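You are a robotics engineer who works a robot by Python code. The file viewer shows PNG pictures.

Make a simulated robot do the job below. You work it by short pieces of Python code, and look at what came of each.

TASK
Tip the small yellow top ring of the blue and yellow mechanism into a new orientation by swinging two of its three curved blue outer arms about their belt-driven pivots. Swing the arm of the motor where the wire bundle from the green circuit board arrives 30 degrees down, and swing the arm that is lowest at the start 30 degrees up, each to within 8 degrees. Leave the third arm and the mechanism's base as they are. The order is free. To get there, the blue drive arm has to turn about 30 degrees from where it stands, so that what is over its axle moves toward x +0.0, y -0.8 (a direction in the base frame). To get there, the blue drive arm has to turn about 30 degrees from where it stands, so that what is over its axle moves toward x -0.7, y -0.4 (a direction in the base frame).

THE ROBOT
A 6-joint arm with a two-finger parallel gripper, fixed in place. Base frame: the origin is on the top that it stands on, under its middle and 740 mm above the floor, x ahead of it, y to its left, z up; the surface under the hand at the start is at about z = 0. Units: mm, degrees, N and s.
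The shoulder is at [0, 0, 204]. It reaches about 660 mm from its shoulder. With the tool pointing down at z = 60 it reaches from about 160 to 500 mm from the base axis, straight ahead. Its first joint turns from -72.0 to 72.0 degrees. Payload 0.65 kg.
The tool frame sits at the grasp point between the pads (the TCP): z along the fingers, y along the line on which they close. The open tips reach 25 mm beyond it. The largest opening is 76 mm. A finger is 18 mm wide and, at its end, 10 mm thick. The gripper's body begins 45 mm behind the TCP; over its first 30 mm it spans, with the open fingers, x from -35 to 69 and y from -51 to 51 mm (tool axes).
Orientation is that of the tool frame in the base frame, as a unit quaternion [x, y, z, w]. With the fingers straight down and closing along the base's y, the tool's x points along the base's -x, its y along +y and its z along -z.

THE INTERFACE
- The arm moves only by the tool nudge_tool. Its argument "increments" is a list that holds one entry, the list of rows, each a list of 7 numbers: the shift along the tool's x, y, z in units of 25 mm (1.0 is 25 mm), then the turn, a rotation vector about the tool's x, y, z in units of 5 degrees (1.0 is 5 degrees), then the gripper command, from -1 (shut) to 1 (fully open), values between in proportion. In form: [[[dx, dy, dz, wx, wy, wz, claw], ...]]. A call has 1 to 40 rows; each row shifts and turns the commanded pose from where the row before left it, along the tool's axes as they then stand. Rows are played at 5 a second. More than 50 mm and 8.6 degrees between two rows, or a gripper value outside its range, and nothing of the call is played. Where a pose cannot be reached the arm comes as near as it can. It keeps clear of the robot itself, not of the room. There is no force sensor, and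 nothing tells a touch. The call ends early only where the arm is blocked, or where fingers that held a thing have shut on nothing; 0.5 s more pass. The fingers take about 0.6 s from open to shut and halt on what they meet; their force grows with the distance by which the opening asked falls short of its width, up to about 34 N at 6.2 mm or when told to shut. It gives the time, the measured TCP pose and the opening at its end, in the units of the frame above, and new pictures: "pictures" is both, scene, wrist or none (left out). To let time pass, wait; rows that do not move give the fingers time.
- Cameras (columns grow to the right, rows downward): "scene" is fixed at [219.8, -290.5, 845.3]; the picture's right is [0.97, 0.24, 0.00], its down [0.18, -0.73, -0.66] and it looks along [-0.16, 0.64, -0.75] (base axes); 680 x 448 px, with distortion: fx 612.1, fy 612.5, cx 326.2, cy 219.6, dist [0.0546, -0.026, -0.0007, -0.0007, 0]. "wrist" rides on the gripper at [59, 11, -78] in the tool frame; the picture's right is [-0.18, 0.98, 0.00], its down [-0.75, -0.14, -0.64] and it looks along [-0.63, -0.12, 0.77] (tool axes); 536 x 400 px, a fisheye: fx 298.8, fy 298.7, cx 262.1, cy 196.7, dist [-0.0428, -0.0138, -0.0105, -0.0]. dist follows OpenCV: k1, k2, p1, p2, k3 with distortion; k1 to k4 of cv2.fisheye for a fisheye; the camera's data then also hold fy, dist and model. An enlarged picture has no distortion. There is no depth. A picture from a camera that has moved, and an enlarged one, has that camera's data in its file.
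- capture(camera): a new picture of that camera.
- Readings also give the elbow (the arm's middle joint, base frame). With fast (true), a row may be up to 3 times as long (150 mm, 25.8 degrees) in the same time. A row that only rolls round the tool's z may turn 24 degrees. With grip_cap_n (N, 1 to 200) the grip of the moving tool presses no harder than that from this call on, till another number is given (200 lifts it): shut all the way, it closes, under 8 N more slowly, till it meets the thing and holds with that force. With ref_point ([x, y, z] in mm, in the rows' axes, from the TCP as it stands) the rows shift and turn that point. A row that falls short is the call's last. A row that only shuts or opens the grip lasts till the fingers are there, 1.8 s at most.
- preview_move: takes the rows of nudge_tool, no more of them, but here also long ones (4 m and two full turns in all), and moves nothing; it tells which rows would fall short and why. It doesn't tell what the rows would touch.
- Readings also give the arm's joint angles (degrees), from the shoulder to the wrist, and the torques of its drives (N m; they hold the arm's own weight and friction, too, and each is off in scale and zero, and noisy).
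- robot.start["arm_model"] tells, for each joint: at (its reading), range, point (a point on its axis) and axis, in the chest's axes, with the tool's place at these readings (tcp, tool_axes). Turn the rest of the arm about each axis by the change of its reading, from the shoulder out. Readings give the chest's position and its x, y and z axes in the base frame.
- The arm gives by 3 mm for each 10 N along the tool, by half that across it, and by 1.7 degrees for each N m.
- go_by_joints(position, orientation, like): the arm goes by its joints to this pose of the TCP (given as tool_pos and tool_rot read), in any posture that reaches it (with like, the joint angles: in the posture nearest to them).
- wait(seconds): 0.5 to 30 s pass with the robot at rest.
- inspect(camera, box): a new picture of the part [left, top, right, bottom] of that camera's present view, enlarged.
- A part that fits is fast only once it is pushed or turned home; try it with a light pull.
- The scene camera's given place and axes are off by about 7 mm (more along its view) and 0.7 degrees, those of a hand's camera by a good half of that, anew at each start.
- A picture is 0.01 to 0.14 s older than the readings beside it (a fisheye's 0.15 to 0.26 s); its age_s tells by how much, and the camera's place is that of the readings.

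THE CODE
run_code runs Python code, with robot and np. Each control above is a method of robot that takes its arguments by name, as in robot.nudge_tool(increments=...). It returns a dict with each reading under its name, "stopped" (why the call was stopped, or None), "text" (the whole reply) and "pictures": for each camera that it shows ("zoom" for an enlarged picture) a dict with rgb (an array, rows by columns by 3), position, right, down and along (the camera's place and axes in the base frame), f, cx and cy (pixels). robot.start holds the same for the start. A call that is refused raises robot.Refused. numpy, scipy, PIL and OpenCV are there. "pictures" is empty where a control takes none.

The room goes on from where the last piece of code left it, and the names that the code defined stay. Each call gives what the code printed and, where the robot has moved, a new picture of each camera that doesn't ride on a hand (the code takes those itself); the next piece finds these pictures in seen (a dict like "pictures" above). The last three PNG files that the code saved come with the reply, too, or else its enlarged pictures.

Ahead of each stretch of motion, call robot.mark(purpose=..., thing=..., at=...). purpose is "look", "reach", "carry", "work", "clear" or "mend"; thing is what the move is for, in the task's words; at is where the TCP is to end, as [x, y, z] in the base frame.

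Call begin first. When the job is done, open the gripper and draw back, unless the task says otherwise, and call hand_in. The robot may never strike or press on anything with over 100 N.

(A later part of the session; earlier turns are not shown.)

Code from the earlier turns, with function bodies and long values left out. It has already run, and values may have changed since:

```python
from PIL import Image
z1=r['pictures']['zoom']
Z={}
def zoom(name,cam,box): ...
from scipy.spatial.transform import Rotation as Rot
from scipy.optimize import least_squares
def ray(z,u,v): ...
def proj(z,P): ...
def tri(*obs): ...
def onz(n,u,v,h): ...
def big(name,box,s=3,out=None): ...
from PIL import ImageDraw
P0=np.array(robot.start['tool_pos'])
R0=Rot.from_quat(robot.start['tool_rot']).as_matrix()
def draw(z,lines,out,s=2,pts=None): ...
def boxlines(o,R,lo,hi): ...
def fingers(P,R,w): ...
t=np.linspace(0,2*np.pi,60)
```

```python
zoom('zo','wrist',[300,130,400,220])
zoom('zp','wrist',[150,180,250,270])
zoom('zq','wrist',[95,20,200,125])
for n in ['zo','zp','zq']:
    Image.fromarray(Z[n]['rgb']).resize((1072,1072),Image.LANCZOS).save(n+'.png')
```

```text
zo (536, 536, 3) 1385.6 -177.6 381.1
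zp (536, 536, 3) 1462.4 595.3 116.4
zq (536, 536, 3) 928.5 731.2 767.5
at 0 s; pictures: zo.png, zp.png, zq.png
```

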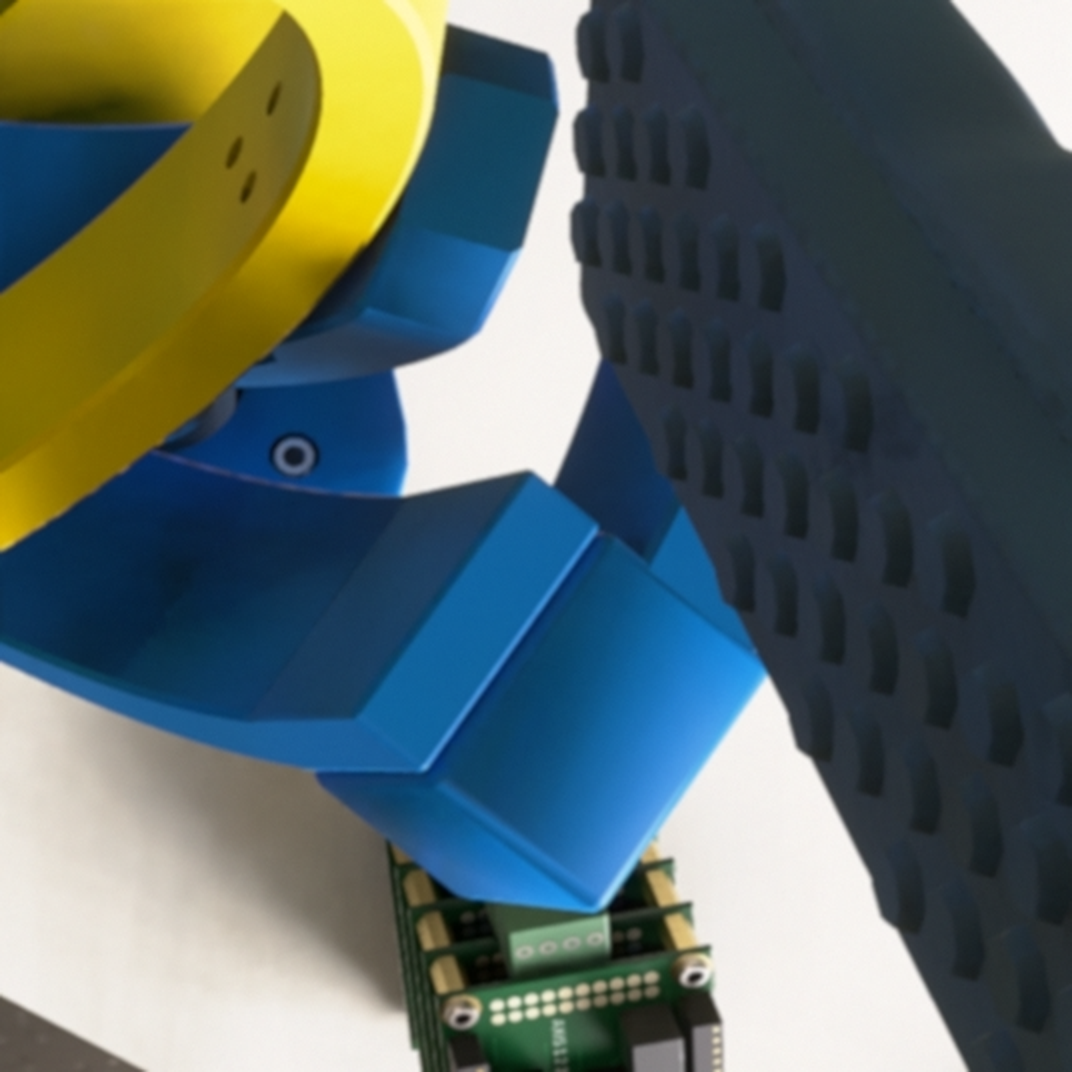

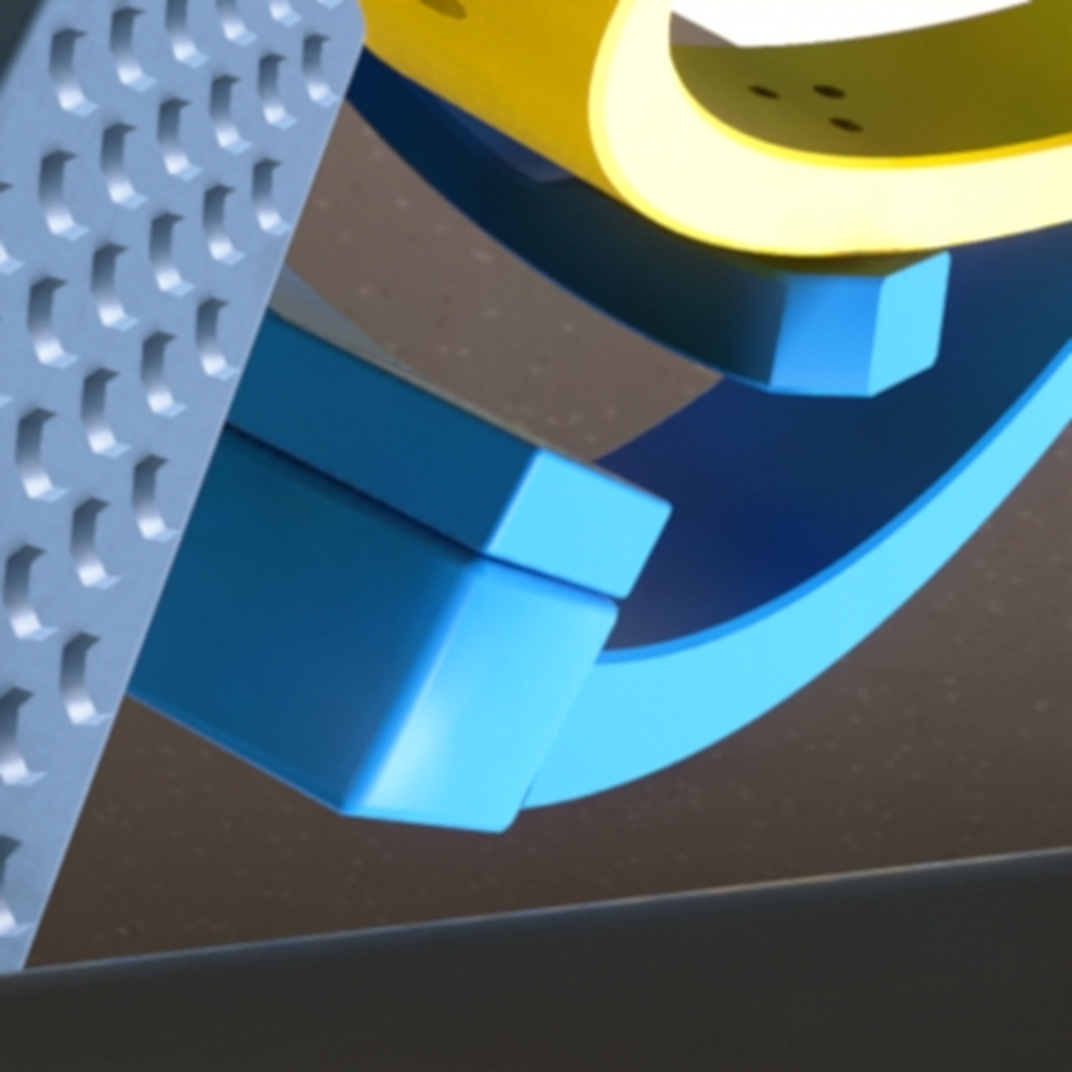

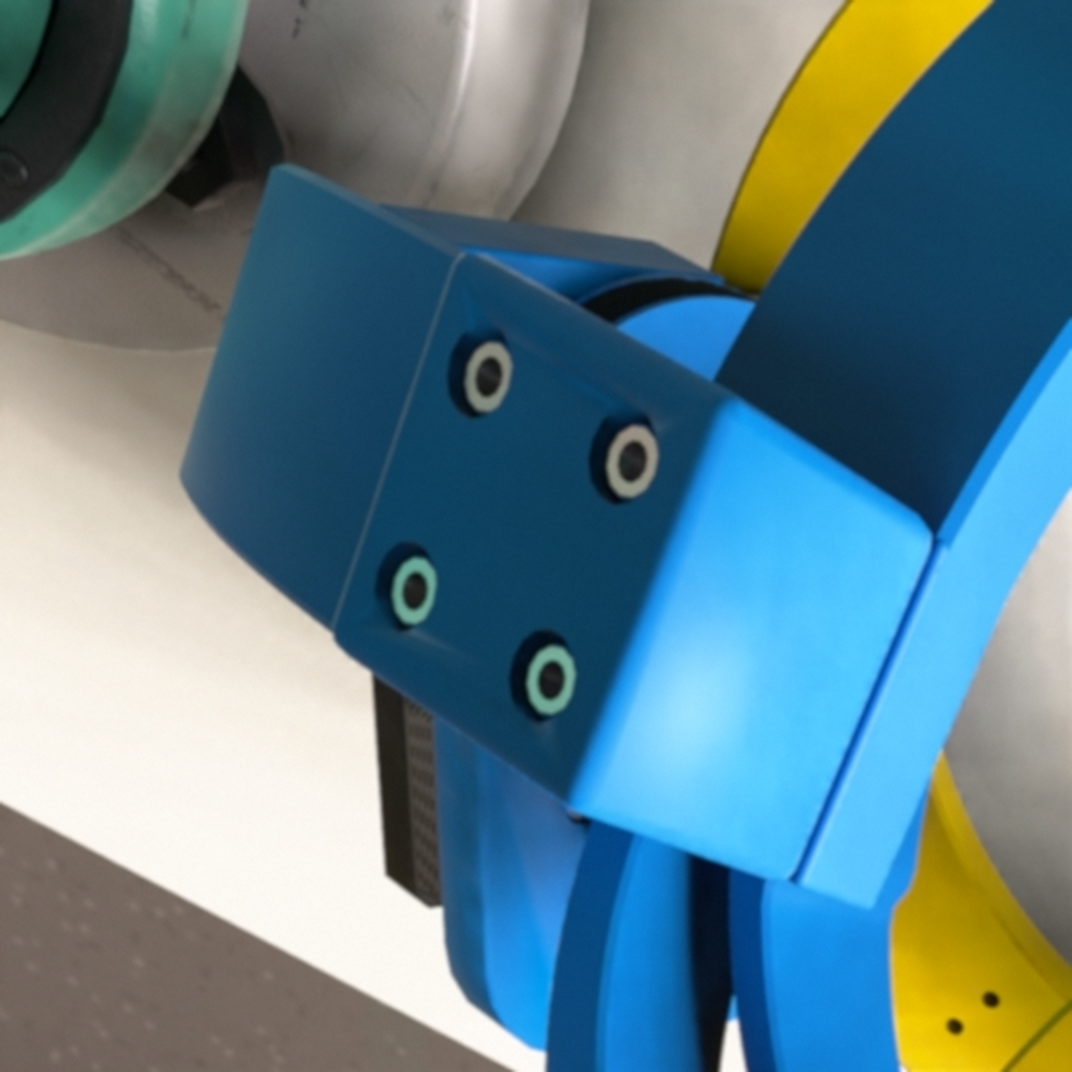

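```python
def h2(u,v,s=2): return ((u+0.5)/s-0.5,(v+0.5)/s-0.5)
CAM={n:('scene' if Z[n]['position'][2]>800 else 'wrist') for n in Z}
AZ={'A':0,'C':120,'B':240}
armobs=[]
def add(arm,img,s,L):
    for key,uv in L: armobs.append((arm,img,key,h2(*uv,s)))
add('B','zq',2,[((1,'s',1),(488,377)),((-1,'s',1),(632,461)),((1,'s',-1),(414,591)),((-1,'s',-1),(551,679)),((-1,3,1),(725,392)),((-1,3,-1),(570,808)),((-1,2,1),(938,538)),((-1,2,-1),(797,882)),((-1,1,-1),(873,909)),((1,3,1),(463,250)),((1,3,-1),(333,636))])
add('B','zc',1,[((-1,'s',1),(201,172)),((-1,'s',-1),(229,196)),((1,'s',1),(172,218)),((1,'s',-1),(199,242)),((-1,1,-1),(326,223)),((1,1,-1),(272,307))])
add('A','zp',2,[((-1,1,-1),(540,447)),((1,1,-1),(672,505)),((-1,2,-1),(482,556)),((1,2,-1),(622,600)),((-1,3,-1),(343,814)),((1,3,-1),(505,833))])
add('A','za',2,[((-1,'s',-1),(386,314)),((1,'s',-1),(463,361)),((-1,'s',1),(339,405)),((1,'s',1),(417,452)),((-1,1,-1),(281,225)),((-1,2,-1),(307,234)),((-1,2,1),(222,398)),((-1,3,-1),(378,254)),((1,3,-1),(514,341)),((1,3,1),(430,510))])
add('C','zo',2,[((1,1,-1),(530,470)),((-1,1,-1),(357,716)),((1,2,-1),(603,530)),((-1,2,-1),(428,775)),((-1,3,-1),(598,914)),((-1,2,1),(313,773))])
add('C','zd',2,[((1,1,-1),(613,349)),((-1,1,-1),(708,404)),((1,2,-1),(671,308)),((-1,2,-1),(768,363)),((1,3,-1),(806,214)),((-1,3,-1),(903,267)),((-1,3,1),(1004,448)),((-1,2,1),(869,542))])
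sym={'M1':[('A','za',h2(722,237)),('A','zo',h2(294,456)),('B','zb',h2(812,698)),('C','zh',h2(791,106,2.5))],
'M2':[('B','zb',h2(658,570)),('C','zj',(212,77))],
'M3':[('B','zb',h2(882,681)),('C','zj',(91,38))],
'SP':[('B','zb',h2(812,562)),('C','zj',(127,78))],
'K1':[('A','za',h2(829,753)),('B','zb',h2(198,354)),('C','zj',(416,244))],
'K2':[('A','za',h2(762,712)),('B','zb',h2(249,271)),('C','zj',(386,281))],
'H1':[('A','zb',h2(1080,565)),('A','zq',h2(991,999))],
'H2':[('A','zb',h2(1094,623)),('A','zq',h2(955,1026))],
'H3':[('A','zb',h2(1177,569)),('C','za',h2(327,232))],
'H4':[('A','zb',h2(1247,511)),('C','za',h2(251,209))],
'H5':[('A','zb',h2(1279,563)),('C','za',h2(275,174))]}
def frame(psi,tilt,arm,th):
    a=np.radians(psi+AZ[arm]);t=np.radians(tilt)
    u=np.array([np.cos(a)*np.cos(t),np.sin(a)*np.cos(t),-np.sin(t)])
    up=np.array([np.cos(a)*np.sin(t),np.sin(a)*np.sin(t),np.cos(t)])
    b=Rot.from_rotvec(u*np.radians(th)).apply(up); w=np.cross(u,b)
    return np.c_[u,b,w]
def corr(z,d):
    R=Rot.from_rotvec(np.radians(d[3:6])).as_matrix(); q=dict(z)
    q['position']=z['position']+d[:3]
    for k in('right','down','along'): q[k]=R@z[k]
    return q
def unpack(x):
    return dict(ds=x[0:6],dw=x[6:12],c=x[12:15],psi=x[15],tilt=x[16],th=dict(zip('ABC',x[17:20])),r={1:x[20],2:x[21],3:x[22],'s':x[23]},hu=x[24],hw=x[25],hs=x[26],tp=x[27:29],S=dict(zip(sym,x[29:].reshape(-1,3))))
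def loc(m,key):
    su,l,sw=key
    return np.array([su*m['hs'],m['r'][l],sw*m['hs']]) if l=='s' else np.array([su*m['hu'],m['r'][l],sw*m['hw']])
def res(x,verbose=False):
    m=unpack(x);out=[]
    C={n:corr(Z[n],m['ds'] if CAM[n]=='scene' else m['dw']) for n in CAM}
    def e(img,P,uv,sig,tag):
        z=C[img];d=(P-z['position'])@z['along'];r=(proj(z,P)[0]-uv)*d/z['f'];out.extend(r/sig)
        if verbose: print(tag,img,r)
    for arm,img,key,uv in armobs:
        e(img,m['c']+frame(m['psi'],m['tilt'],arm,m['th'][arm])@loc(m,key),uv,0.3 if key[1]=='s' else 0.6,(arm,key))
    for k,L in sym.items():
        for arm,img,uv in L:
            e(img,m['c']+Rot.from_euler('z',m['psi']+AZ[arm],degrees=True).apply(m['S'][k]),uv,0.5,(k,arm))
    e('zl',P0+R0@[0,-48,25],h2(590,828),1.0,'tip')
    e('zg',P0+R0@[9,-38,25],(163,108),0.8,'tipw')
    e('zf',P0+R0@[9,38,25],(294,208),0.8,'tipw')
    e('zd',np.r_[m['tp'],0],h2(651,549),1.5,'psu');e('zf',np.r_[m['tp'],0],(409,137),2,'psu')
    cir=proj(C['zm'],np.c_[75*np.cos(t),75*np.sin(t),t*0+10]);out.append(((cir[:,0].min()+cir[:,0].max())/2-(184+1174)/4)*0.3/1.0)
    out.extend(m['ds']/[5,5,5,.5,.5,.5]);out.extend(m['dw']/[2.5,2.5,2.5,.3,.3,.3])
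    return np.array(out)
x0=np.r_[np.zeros(12),170,160,160,0,35.26,60,40,80,90,100,125,122,15,15,7.5,220,330,np.tile([100,0,-100],len(sym))]
sol=least_squares(res,x0,loss='soft_l1');M=unpack(sol.x);print(M,sol.cost)
_=res(sol.x,True)
cov=np.linalg.inv(sol.jac.T@sol.jac);print(np.sqrt(np.diag(cov))[:29])
```

```text
{'ds': array([-0.47,  4.97, -5.22,  0.23,  0.47,  0.44]), 'dw': array([ 1.31, -0.96, -1.28,  0.01,  0.07,  0.03]), 'c': array([159.18, 172.06, 157.6 ]), 'psi': np.float64(2.285437926407067), 'tilt': np.float64(35.21635239600471), 'th': {'A': np.float64(33.966018207658635), 'B': np.float64(23.343826297357392), 'C': np.float64(68.83046338219717)}, 'r': {1: np.float64(102.32523227999108), 2: np.float64(111.03004043090561), 3: np.float64(131.32821622106948), 's': np.float64(131.1076727806321)}, 'hu': np.float64(13.570221662664586), 'hw': np.float64(13.587387117247403), 'hs': np.float64(7.372689573977291), 'tp': array([224.07, 374.98]), 'S': {'M1': array([123.04,  71.81, -66.87]), 'M2': array([123.27,  41.11, -67.15]), 'M3': array([105.24,  71.54, -92.05]), 'SP': array([105.65,  57.33, -69.57]), 'K1': array([147.02, -34.  , -61.26]), 'K2': array([134.24, -33.99, -52.21]), 'H1': array([  36.72,  -91.82, -113.69]), 'H2': array([  40.41, -101.04, -113.72]), 'H3': array([  52.14,  -89.63, -113.01]), 'H4': array([  61.94,  -77.44, -113.01]), 'H5': array([  68.17,  -85.24, -113.  ])}} 10.073905678366273
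('B', (1, 's', 1)) zq [0.03 0.04]
('B', (-1, 's', 1)) zq [-0.06  0.08]
('B', (1, 's', -1)) zq [ 0.07 -0.1 ]
('B', (-1, 's', -1)) zq [-0.02 -0.02]
('B', (-1, 3, 1)) zq [0.22 0.59]
('B', (-1, 3, -1)) zq [ 0.28 -0.21]
('B', (-1, 2, 1)) zq [-0.04 -0.04]
('B', (-1, 2, -1)) zq [-0.35 -0.04]
('B', (-1, 1, -1)) zq [-0.28 -0.04]
('B', (1, 3, 1)) zq [-0.24 -0.05]
('B', (1, 3, -1)) zq [-0.27  0.1 ]
('B', (-1, 's', 1)) zc [ 0.12 -0.1 ]
('B', (-1, 's', -1)) zc [ 0.12 -0.22]
('B', (1, 's', 1)) zc [-0.11 -0.05]
('B', (1, 's', -1)) zc [0.03 0.01]
('B', (-1, 1, -1)) zc [-0.05  0.09]
('B', (1, 1, -1)) zc [-0.3   0.26]
('A', (-1, 1, -1)) zp [0.04 0.24]
('A', (1, 1, -1)) zp [-0.08  0.16]
('A', (-1, 2, -1)) zp [0.19 0.13]
('A', (1, 2, -1)) zp [-0.02  0.25]
('A', (-1, 3, -1)) zp [ 0.6  -0.06]
('A', (1, 3, -1)) zp [-0.02 -0.17]
('A', (-1, 's', -1)) za [0.06 0.05]
('A', (1, 's', -1)) za [0.06 0.  ]
('A', (-1, 's', 1)) za [-0.02  0.04]
('A', (1, 's', 1)) za [-0.08 -0.08]
('A', (-1, 1, -1)) za [-0.07  0.03]
('A', (-1, 2, -1)) za [0.15 0.05]
('A', (-1, 2, 1)) za [-0.01 -0.05]
('A', (-1, 3, -1)) za [-0.5   0.37]
('A', (1, 3, -1)) za [0.27 0.27]
('A', (1, 3, 1)) za [-0.04 -0.11]
('C', (1, 1, -1)) zo [ 0.01 -0.04]
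('C', (-1, 1, -1)) zo [-0.3  -0.23]
('C', (1, 2, -1)) zo [ 0.04 -0.  ]
('C', (-1, 2, -1)) zo [ 0.03 -0.15]
('C', (-1, 3, -1)) zo [ 0.21 -0.26]
('C', (-1, 2, 1)) zo [-0.34 -0.17]
('C', (1, 1, -1)) zd [0.05 0.06]
('C', (-1, 1, -1)) zd [-0.26  0.15]
('C', (1, 2, -1)) zd [0.03 0.09]
('C', (-1, 2, -1)) zd [-0.31  0.02]
('C', (1, 3, -1)) zd [-0.06  0.  ]
('C', (-1, 3, -1)) zd [ 0.08 -0.2 ]
('C', (-1, 3, 1)) zd [ 0.38 -0.23]
('C', (-1, 2, 1)) zd [0.18 0.16]
('M1', 'A') za [-0.03  0.07]
('M1', 'A') zo [0.07 0.07]
('M1', 'B') zb [-0.06 -0.01]
('M1', 'C') zh [-0.1  0. ]
('M2', 'B') zb [-0.06 -0.02]
('M2', 'C') zj [-0.06 -0.03]
('M3', 'B') zb [-0.17 -0.02]
('M3', 'C') zj [-0.16 -0.04]
('SP', 'B') zb [0.15 0.03]
('SP', 'C') zj [0.14 0.04]
('K1', 'A') za [-0.24 -0.21]
('K1', 'B') zb [-0.17  0.31]
('K1', 'C') zj [0.11 0.19]
('K2', 'A') za [-0.26 -0.01]
('K2', 'B') zb [0.32 0.27]
('K2', 'C') zj [0.75 0.16]
('H1', 'A') zb [ 0.06 -0.02]
('H1', 'A') zq [-0.04 -0.05]
('H2', 'A') zb [ 0.1  -0.03]
('H2', 'A') zq [-0.06 -0.07]
('H3', 'A') zb [-0.  0.]
('H3', 'C') za [-0. -0.]
('H4', 'A') zb [-0.03  0.01]
('H4', 'C') za [-0.02 -0.02]
('H5', 'A') zb [ 0.01 -0.  ]
('H5', 'C') za [0.01 0.  ]
tip zl [-0.12 -0.1 ]
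tipw zg [ 0.01 -0.2 ]
tipw zf [-0.31 -0.16]
psu zd [-0.15 -0.48]
psu zf [-0.52  0.35]
[2.3  3.96 4.09 0.19 0.06 0.26 0.67 0.7  1.12 0.16 0.11 0.24 0.74 0.75
 1.67 0.38 0.29 0.33 0.29 0.49 0.92 0.94 1.09 1.11 0.18 0.17 0.09 1.72
 2.  ]
at 0 s; pictures: none, as the robot has not moved
```

```python
zoom('zr','scene',[120,150,340,400])
zoom('zs','scene',[200,10,420,230])
zoom('zt','wrist',[0,0,270,100])
for n in ['zr','zs','zt']:
    im=Image.fromarray(Z[n]['rgb']);im.resize((im.width*2,im.height*2),Image.LANCZOS).save(n+'.png')
```

```text
zr (449, 680, 3) 1103.6 512.1 125.2
zs (449, 680, 3) 1258.2 373.0 427.5
zt (536, 536, 3) 246.3 527.9 527.9
at 0 s; pictures: zr.png, zs.png, zt.png
```

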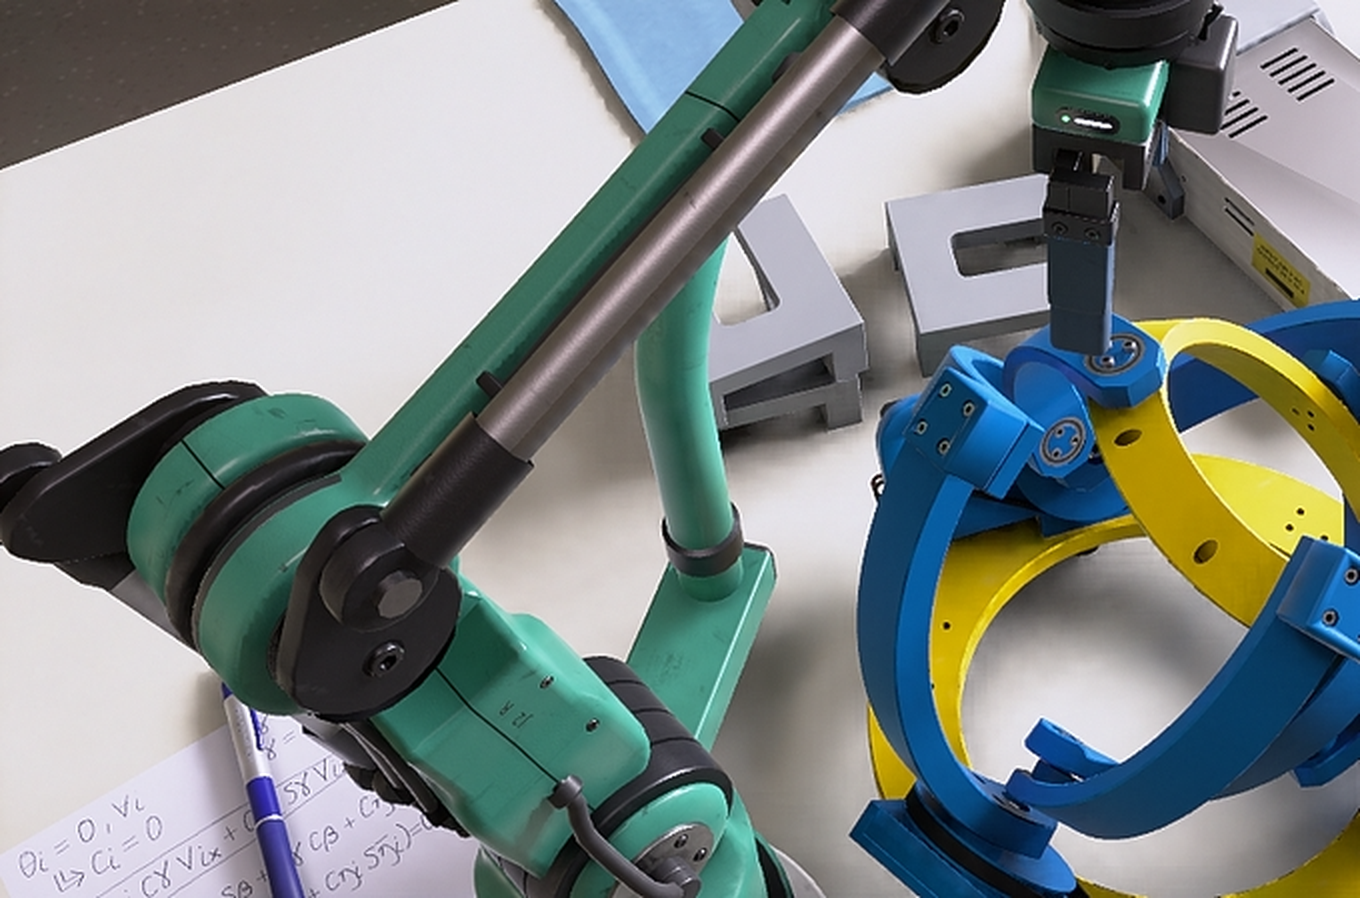

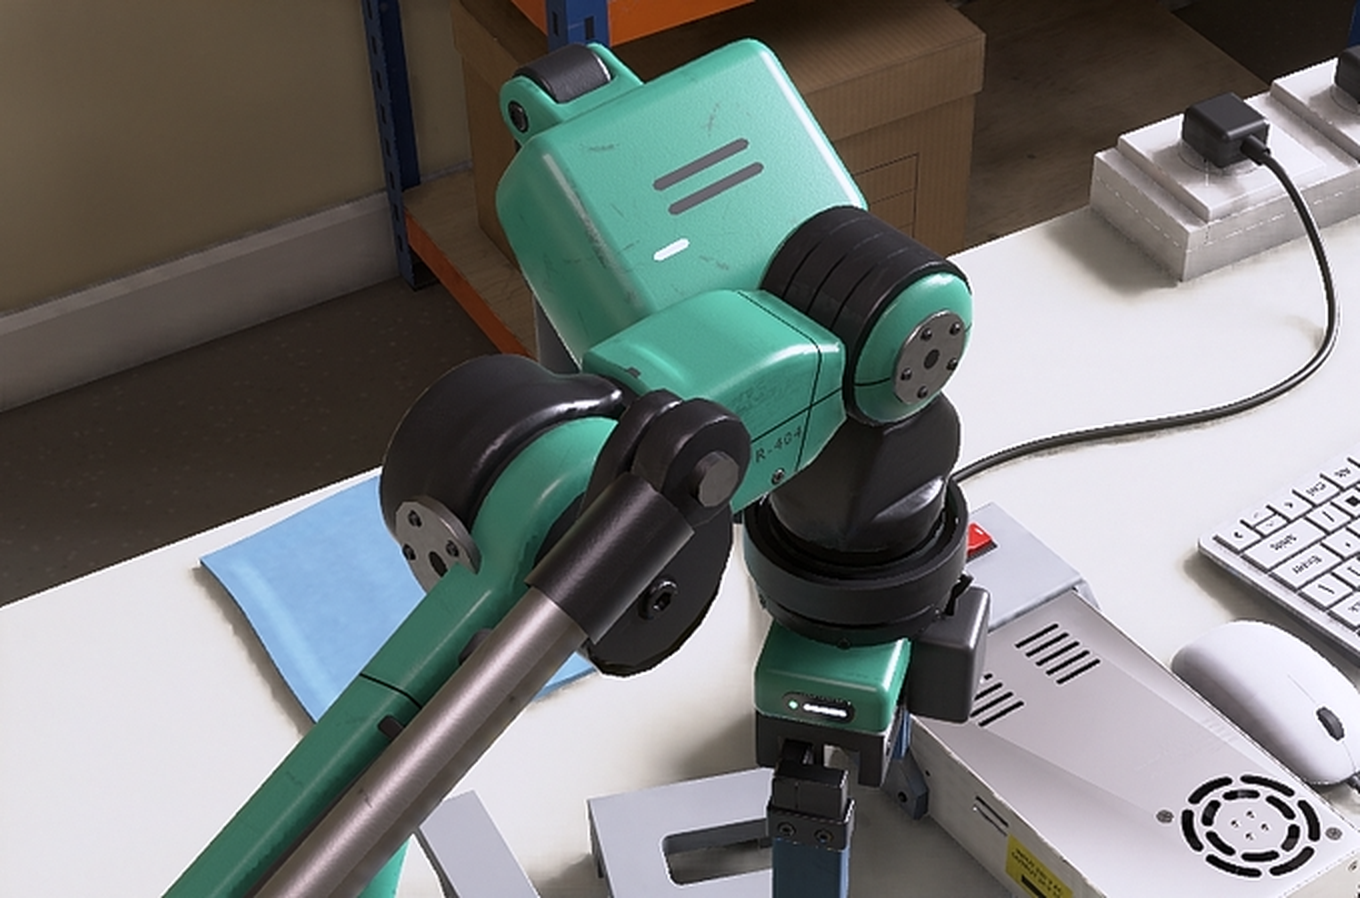

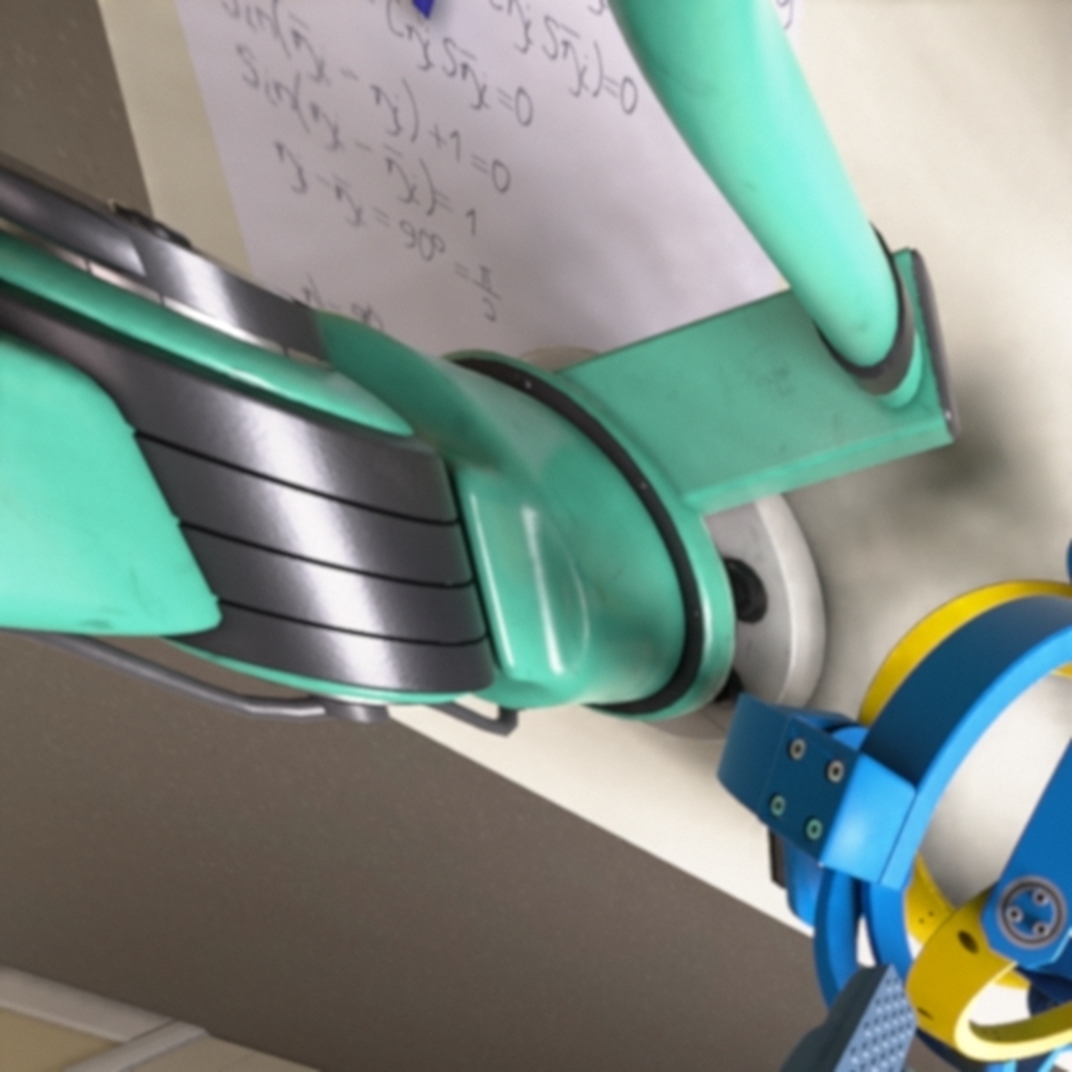

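```python
from scipy.spatial import cKDTree
c=M['c'].copy();psi=M['psi'];tilt=35.26;TH0=dict(M['th'])
def F(arm,th): return frame(psi,tilt,arm,th)
def grasp(arm,th,al,sg,utip,marg=3.5,back=0):
    u,b,w=F(arm,th).T;a=np.radians(al)
    z=-b*np.cos(a)+u*np.sin(a);y=sg*w;x=np.cross(y,z)
    tip=c+u*utip+b*(111+marg+9*np.sin(a))
    return tip-z*(25+back),np.c_[x,y,z]
def ik(P,R):
    W=P-166*R[:,2]-[0,0,204];az=np.arctan2(W[1],W[0]);r=np.hypot(W[0],W[1])-100;d=np.hypot(r,W[2])
    a=np.arctan2(r,W[2]);h=np.arccos(min(1,d/400));e=np.array([np.cos(az),np.sin(az),0]);l=np.array([-np.sin(az),np.cos(az),0])
    z=R[:,2];q5=np.arccos(z@e);q4=np.arctan2(z@l,-z[2]);ax=np.cross(e,z);ax/=np.linalg.norm(ax)
    q6=np.arctan2(np.cross(ax,R[:,1])@z,ax@R[:,1])
    return np.degrees([-az,a-h,a+h,q4,q5,q6])
print(ik(P0,R0))
def cloud(th):
    out={}
    for arm in 'ABC':
        L=[]
        for ph in np.radians(np.arange(-8,86,1.5)):
            for r in(119,125,132):
                for s in np.linspace(-13.6,13.6,7): L.append([r*np.cos(ph),r*np.sin(ph),s])
            for r in(103,107,112):
                for s in np.linspace(-13.6,13.6,7): L.append([s,min(r*np.sin(ph),111),r*np.cos(ph)])
        for a in np.linspace(-13.6,13.6,9):
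            for s in np.linspace(-13.6,13.6,9):
                for r in np.linspace(102.3,131.3,9): L.append([a,r,s])
        out[arm]=c+np.array(L)@F(arm,th[arm]).T
    v=np.random.default_rng(0).normal(size=(6000,3));out['inner']=c+96*v/np.linalg.norm(v,axis=1)[:,None]
    L=[]
    for arm in 'ABC':
        for a in np.linspace(130,200,10):
            for b in np.linspace(-36,36,10):
                for s in np.linspace(-90,36,20): L.append(c+F(arm,0)@[a,b,s])
    out['motors']=np.array(L)
    return out
def clear(P,R,wd,cl):
    B={'f+':([-9,wd/2,-45],[9,wd/2+12,25]),'f-':([-9,-wd/2-12,-45],[9,-wd/2,25]),'body':([-35,-51,-110],[75,51,-45]),'wr':([-45,-45,-200],[45,45,-110])}
    o={}
    for k,pts in cl.items():
        q=(pts-P)@R;best=(1e9,'')
        for n,(lo,hi) in B.items():
            d=np.linalg.norm(np.maximum(np.maximum(np.array(lo)-q,q-np.array(hi)),0),axis=1).min()
            best=min(best,(round(float(d),1),n))
        o[k]=best
    return o
def rows_from(P,R,poses):
    rows=[]
    for p,r,g in poses:
        rows.append([*(R.T@(p-P)/25),*(np.degrees(Rot.from_matrix(R.T@r).as_rotvec())/5),g]);P,R=p,r
    return [[float(v) for v in r] for r in rows]
for al in(55,65,75):
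    for th in(TH0['C'],TH0['C']-30):
        P,R=grasp('C',th,al,1,10);print('C',al,round(th),P,ik(P,R),clear(P,R,50,cloud({**TH0,'C':th})))
for al in(20,30,40):
    for th in(TH0['A'],TH0['A']+30):
        P,R=grasp('A',th,al,-1,8);print('A',al,round(th),P,ik(P,R),clear(P,R,50,cloud({**TH0,'C':TH0['C']-30,'A':th})))
    print(ik(*grasp('A',th,al,-1,8,back=45)))
for ac,aa in[(65,30),(70,25)]:
    ps=[grasp('C',TH0['C'],ac,1,10,back=45)]+[grasp('C',TH0['C']-d,ac,1,10) for d in(0,10,20,30)]+[grasp('C',TH0['C']-30,ac,1,10,back=45),grasp('A',TH0['A'],aa,-1,8,back=45)]+[grasp('A',TH0['A']+d,aa,-1,8) for d in(0,10,20,30)]+[grasp('A',TH0['A']+30,aa,-1,8,back=60)]
    print(robot.preview_move(increments=[rows_from(P0,R0,[(p,r,0) for p,r in ps])])['text'])
```

```text
[-57.07 -15.17  64.38   0.16  89.97  57.07]
C 55 69 [255.97 256.68 203.82] [-30.87  46.43  99.05  39.85 123.25 153.41] {'A': (73.0, 'body'), 'B': (146.9, 'f-'), 'C': (5.2, 'f+'), 'inner': (21.4, 'f+'), 'motors': (51.2, 'f+')}
C 55 39 [203.24 262.23 250.29] [-39.18  21.8   90.1   28.3  107.92 129.9 ] {'A': (103.7, 'body'), 'B': (110.2, 'f-'), 'C': (5.2, 'f+'), 'inner': (21.3, 'f+'), 'motors': (114.3, 'f+')}
C 65 69 [254.89 253.16 204.19] [-28.11  38.13 104.36  43.81 116.13 153.59] {'A': (61.4, 'body'), 'B': (146.1, 'f-'), 'C': (5.5, 'f+'), 'inner': (21.4, 'f+'), 'motors': (51.7, 'f+')}
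C 65 39 [203.32 258.59 249.65] [-35.31  15.98  94.34  35.42 103.63 128.67] {'A': (91.2, 'body'), 'B': (105.7, 'body'), 'C': (5.5, 'f+'), 'inner': (21.4, 'f+'), 'motors': (113.9, 'f+')}
C 75 69 [253.13 249.73 204.  ] [-25.51  30.57 109.56  47.88 109.05 153.47] {'A': (50.0, 'body'), 'B': (137.5, 'body'), 'C': (5.4, 'f+'), 'inner': (21.5, 'f+'), 'motors': (52.3, 'f+')}
C 75 39 [202.94 255.01 248.25] [-31.53  10.77  99.3   42.86  99.85 127.3 ] {'A': (75.2, 'wr'), 'B': (93.5, 'body'), 'C': (5.4, 'f+'), 'inner': (21.5, 'f-'), 'motors': (113.5, 'f+')}
A 20 34 [229.36  95.98 253.45] [ -2.2  -11.1   92.41  32.18  99.87  19.03] {'A': (5.2, 'f-'), 'B': (99.9, 'body'), 'C': (101.9, 'f+'), 'inner': (21.2, 'f-'), 'motors': (124.2, 'f-')}
A 20 64 [199.5   46.81 208.48] [ 25.25 -15.78 119.77  55.17 110.72  15.95] {'A': (5.2, 'f-'), 'B': (83.7, 'body'), 'C': (139.4, 'f+'), 'inner': (21.3, 'f-'), 'motors': (61.0, 'f-')}
[ 33.61 -13.54 112.72  52.97 117.5   10.58]
A 30 34 [225.93  96.08 255.45] [ -3.94 -20.2   87.41  28.94  89.56  20.27] {'A': (5.2, 'f-'), 'B': (83.4, 'body'), 'C': (101.9, 'f+'), 'inner': (21.2, 'f-'), 'motors': (125.2, 'f-')}
A 30 64 [196.16  47.05 210.6 ] [ 26.1  -29.63 109.82  52.28 101.76  14.66] {'A': (5.2, 'f-'), 'B': (67.9, 'body'), 'C': (142.0, 'f+'), 'inner': (21.3, 'f-'), 'motors': (61.1, 'f-')}
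[ 36.06 -27.93 102.62  50.53 109.55   8.21]
A 40 34 [222.41  96.62 256.69] [ -7.04 -29.27  82.55  24.92  78.87  23.43] {'A': (5.3, 'f-'), 'B': (67.0, 'body'), 'C': (101.9, 'f+'), 'inner': (21.3, 'f+'), 'motors': (125.1, 'f-')}
A 40 64 [192.9   48.01 212.23] [ 25.61 -44.42  97.89  49.77  91.7   14.67] {'A': (5.3, 'f-'), 'B': (51.5, 'body'), 'C': (144.5, 'f+'), 'inner': (21.4, 'f+'), 'motors': (61.5, 'f-')}
[ 37.76 -43.19  90.39  48.89 100.93   6.71]
would fall short: row 1, 2 (row 1: joint 5 at its end (1 is at the shoulder); short by 72.0 mm and 46.0 degrees; another posture of the arm reaches the last pose)
would fall short: row 1 (row 1: joint 5 at its end (1 is at the shoulder); short by 54.0 mm and 36.0 degrees; no clear posture reaches the last pose from here; it does with the tool turned by [-13.0, 5.0, 6.0] degrees about the base axes)
at 0 s; pictures: scene
```

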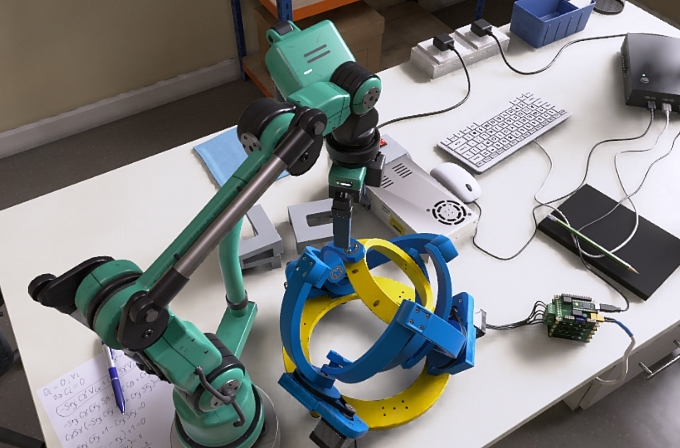

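```python
from scipy.spatial.transform import Slerp
def G(wd): return wd/38-1
def ease(n,ramp=0.25):
    s=(np.arange(n)+0.5)/n;v=np.minimum(1,np.minimum(s,1-s)/ramp);v=np.sin(v*np.pi/2);return np.cumsum(v)/v.sum()
def bez(pts,s):
    pts=[np.array(p,float) for p in pts]
    while len(pts)>1: pts=[a+(b-a)*s for a,b in zip(pts,pts[1:])]
    return pts[0]
def path(pts,Ra,Rb,n,g0,g1,r0=0,r1=1):
    sl=Slerp([0,1],Rot.from_matrix([Ra,Rb]))
    return [(bez(pts,s),sl(float(np.clip((s-r0)/(r1-r0),0,1))).as_matrix(),g0+(g1-g0)*min(1,s*1.5)) for s in ease(n)]
def armclear(P,R,cl):
    q=np.radians(ik(P,R));e=np.array([np.cos(q[0]),-np.sin(q[0]),0]);k=np.array([0,0,1.])
    S=k*204;E=S+200*(e*np.sin(q[1])+k*np.cos(q[1]));Fm=E+200*(e*np.sin(q[2])+k*np.cos(q[2]));W=Fm+100*e
    pts=np.vstack([np.linspace(S,E,20),np.linspace(E,Fm,30),np.linspace(Fm,W,15)])
    return round(float(cKDTree(np.vstack(list(cl.values()))).query(pts)[0].min()),1)
def check(ps,th,step=2):
    cl=cloud(th)
    for i,(p,r,g) in enumerate(ps):
        if i%step==0 or i==len(ps)-1:
            o=clear(p,r,(g+1)*38,cl);k=min(o,key=o.get);print(i,p.round(),ik(p,r).round(),k,o[k],'arm axis',armclear(p,r,cl))
ALC,ALA=77,30
PgC,RgC=grasp('C',TH0['C'],ALC,1,11)
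u,b,w=F('C',TH0['C']).T
dC=b*np.cos(np.radians(68))-u*np.sin(np.radians(68))
PpC=PgC+dC*42
ps1=path([P0,P0+[70,20,5],PpC+dC*35+[-20,0,35],PpC],R0,RgC,20,1,G(52))
check(ps1,TH0)
rows=rows_from(P0,R0,ps1);print(np.linalg.norm(np.array(rows)[:,3:6],axis=1).max()*5)
print(robot.preview_move(increments=[rows])['text'])
TH1={**TH0,'C':TH0['C']-30}
PeC,ReC=grasp('C',TH1['C'],ALC,1,11);PgA,RgA=grasp('A',TH0['A'],ALA,-1,5);PpA=PgA-RgA[:,2]*40
ps3=path([PeC,PeC-ReC[:,2]*85,PpA-RgA[:,2]*45+[0,40,0],PpA],ReC,RgA,18,G(52),G(52),r0=0.15)
check(ps3,TH1,1)
PeA,ReA=grasp('A',TH0['A']+30,ALA,-1,5)
allp=ps1[1::2]+[(*grasp('C',TH0['C']-d,ALC,1,11),0) for d in(0,10,20,30)]+ps3[1::2]+[(*grasp('A',TH0['A']+d,ALA,-1,5),0) for d in(0,10,20,30,33,30)]+[(PeA-ReA[:,2]*40,ReA,0),(PeA-ReA[:,2]*55+[0,0,40],ReA,0)]
print(robot.preview_move(increments=[rows_from(P0,R0,allp)])['text'],len(allp))
for d in (0,15,30): print(armclear(*grasp('C',TH0['C']-d,ALC,1,11),cloud({**TH0,'C':TH0['C']-d})),armclear(*grasp('A',TH0['A']+d,ALA,-1,5),cloud({**TH1,'A':TH0['A']+d})))
```

```text
0 [126. 192. 318.] [-56. -14.  65.   1.  90.  58.] B (32.3, 'f-') arm axis 106.7
2 [141. 196. 318.] [-52.  -9.  66.   3.  94.  61.] B (40.3, 'f-') arm axis 106.7
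4 [166. 202. 316.] [-46.   0.  68.   8.  99.  68.] inner (40.2, 'f-') arm axis 106.7
6 [192. 208. 311.] [-40.  10.  71.  13. 105.  77.] inner (38.3, 'f-') arm axis 106.7
8 [218. 213. 303.] [-35.  18.  73.  18. 109.  88.] inner (37.5, 'f-') arm axis 104.6
10 [240. 217. 292.] [-31.  26.  76.  24. 112. 100.] inner (37.7, 'f-') arm axis 100.0
12 [259. 222. 278.] [-27.  31.  81.  31. 114. 113.] inner (38.7, 'f-') arm axis 95.9
14 [272. 226. 261.] [-24.  33.  87.  38. 114. 127.] C (35.7, 'f+') arm axis 94.2
16 [279. 230. 244.] [-22.  33.  95.  44. 113. 141.] C (26.4, 'f+') arm axis 94.7
18 [280. 233. 232.] [-21.  33. 100.  47. 111. 150.] C (20.6, 'f+') arm axis 89.6
19 [280. 233. 230.] [-21.  32. 101.  48. 110. 151.] C (20.0, 'f+') arm axis 88.0
7.726286249518966
every row is in reach
0 [204. 253. 249.] [-31.  10. 100.  44.  99. 127.] C (6.2, 'f+') arm axis 106.7
1 [208. 249. 255.] [-30.  10.  98.  44. 100. 126.] C (7.7, 'f+') arm axis 106.7
2 [213. 240. 264.] [-28.  10.  96.  44. 101. 125.] C (8.4, 'f+') arm axis 106.7
3 [218. 229. 273.] [-26.   9.  93.  43. 103. 122.] C (16.8, 'f+') arm axis 106.7
4 [222. 216. 283.] [-24.   8.  89.  41. 103. 114.] inner (27.8, 'f-') arm axis 106.7
5 [226. 201. 291.] [-23.   7.  86.  38. 103. 106.] inner (28.8, 'f-') arm axis 106.7
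6 [228. 187. 297.] [-21.   5.  83.  36. 103.  97.] inner (30.9, 'f-') arm axis 106.7
7 [229. 171. 303.] [-19.   3.  80.  33. 102.  89.] inner (34.0, 'f-') arm axis 106.7
8 [229. 156. 307.] [-17.   0.  78.  31. 101.  80.] inner (38.2, 'f-') arm axis 106.7
9 [229. 142. 310.] [-14.  -2.  76.  30. 100.  71.] A (31.9, 'f-') arm axis 106.7
10 [229. 128. 311.] [-12.  -5.  75.  28.  99.  62.] A (24.2, 'f-') arm axis 106.7
11 [228. 114. 311.] [-9. -8. 74. 28. 98. 53.] A (23.5, 'f-') arm axis 106.7
12 [227. 103. 310.] [ -7. -10.  74.  27.  96.  45.] A (25.5, 'f-') arm axis 106.7
13 [226.  92. 306.] [ -4. -13.  74.  27.  95.  36.] A (26.9, 'f-') arm axis 106.7
14 [225.  85. 302.] [ -2. -16.  75.  28.  94.  28.] A (26.1, 'f-') arm axis 106.7
15 [225.  80. 297.] [ -0. -18.  76.  28.  93.  22.] A (24.8, 'f-') arm axis 106.7
16 [225.  77. 294.] [  1. -19.  77.  29.  92.  17.] A (23.9, 'f-') arm axis 106.7
17 [225.  77. 292.] [  1. -19.  77.  29.  92.  16.] A (23.6, 'f+') arm axis 106.7
every row is in reach 31
58.9 106.7
80.1 106.7
105.0 106.7
at 0 s; pictures: scene
```

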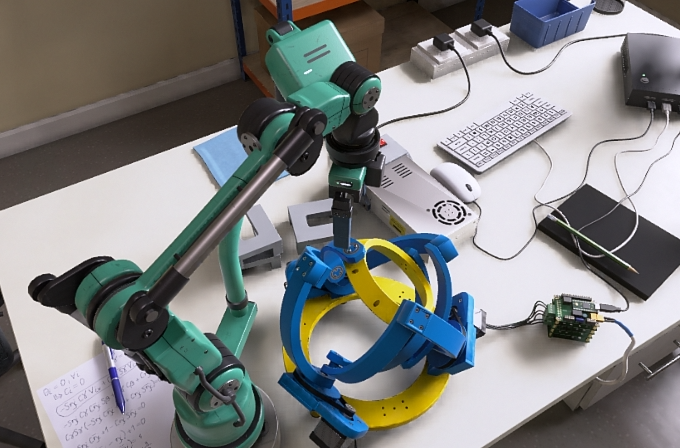

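```python
ps1b=[]
for (p,r,g),s in zip(ps1,ease(20)):
    q=np.radians(ik(p,r));e=np.array([np.cos(q[0]),-np.sin(q[0]),0]);ax=np.cross(r[:,2],e);ax/=np.linalg.norm(ax)
    ps1b.append((p,Rot.from_rotvec(ax*np.radians(7)*np.sin(np.pi*s)).as_matrix()@r,g))
check(ps1b,TH0,3)
CUR=[P0.copy(),R0.copy()]
def go(ps,**kw):
    rows=rows_from(*CUR,ps)
    r=robot.nudge_tool(increments=[rows],**kw)
    CUR[:]=[ps[-1][0],ps[-1][1]]
    Pm=np.array(r['tool_pos']);Rm=Rot.from_quat(r['tool_rot']).as_matrix()
    print(r['text']);print('stopped',r['stopped'],'err',Pm-CUR[0],np.degrees(Rot.from_matrix(Rm@CUR[1].T).as_rotvec()))
    return r
pv=robot.preview_move(increments=[rows_from(*CUR,ps1b)])['text'];print(pv)
if pv.startswith('every'):
    robot.mark(purpose='reach',thing='the lowest curved blue outer arm',at=PgC.tolist())
    r=go(ps1b,pictures='wrist')
    zoom('w1','wrist',[120,20,420,280]);CAM['w1']='wrist'
    Pm=np.array(r['tool_pos']);Rm=Rot.from_quat(r['tool_rot']).as_matrix()
    def wcorr(z,Rm): return corr(z,np.r_[Rm@R0.T@M['dw'][:3],Rm@R0.T@M['dw'][3:]])
    def blocks(th): return [(l,'red') for a in 'ABC' for l in boxlines(c,F(a,th[a]),[-13.6,111,-13.6],[13.6,131.3,13.6])]
    draw(wcorr(Z['w1'],Rm),blocks(TH0)+[(l,'lime') for l in fingers(PgC,RgC,52)],'o1.png')
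    zoom('s1','scene',[270,160,600,448])
    draw(corr(Z['s1'],M['ds']),blocks(TH0)+[(l,'lime') for l in fingers(Pm,Rm,52)],'o2.png')
```

```text
0 [126. 192. 318.] [-56. -15.  65.   1.  90.  58.] B (32.2, 'f-') arm axis 106.7
3 [153. 199. 317.] [-49.  -7.  67.   5.  94.  64.] inner (39.2, 'f-') arm axis 106.7
6 [192. 208. 311.] [-40.   5.  70.  13.  99.  77.] inner (35.1, 'f-') arm axis 106.7
9 [229. 215. 297.] [-33.  16.  75.  21. 104.  93.] inner (33.4, 'f-') arm axis 105.6
12 [259. 222. 278.] [-27.  25.  82.  31. 109. 113.] inner (36.1, 'f-') arm axis 100.7
15 [276. 228. 252.] [-23.  31.  92.  41. 111. 134.] C (32.5, 'f+') arm axis 96.8
18 [280. 233. 232.] [-21.  32. 100.  47. 110. 150.] C (20.6, 'f+') arm axis 89.7
19 [280. 233. 230.] [-21.  32. 101.  48. 110. 151.] C (20.0, 'f+') arm axis 88.0
every row is in reach
t: 4.4
tool_pos: [279.8, 233.8, 231.4]
tool_rot: [0.784, 0.448, -0.134, -0.409]
grip_width: 51.3
joint angles: [-21.4, 32.3, 0.0, 100.7, 47.8, 110.5, 151.0]
joint torques: [0.19, -7.15, 0.14, -4.19, 0.36, 0.12, -0.05]
elbow: [101.2, 41.5, 371.1]
joints allow a turn about the tool's z of: [20.0, -320.0]
chest position: [0.5, -0.2, 204.3]
chest axes: [[1.0, 0.0, 0.0], [0.0, 1.0, 0.0], [0.0, 0.0, 1.0]]
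stopped None err [-0.1   0.32  0.96] [-0.09 -0.01 -0.1 ]
w1 (536, 536, 3) 397.3 249.0 363.7
s1 (449, 680, 3) 960.3 171.1 93.2
at 4 s; pictures: scene, o1.png, s1.png, o2.png
```

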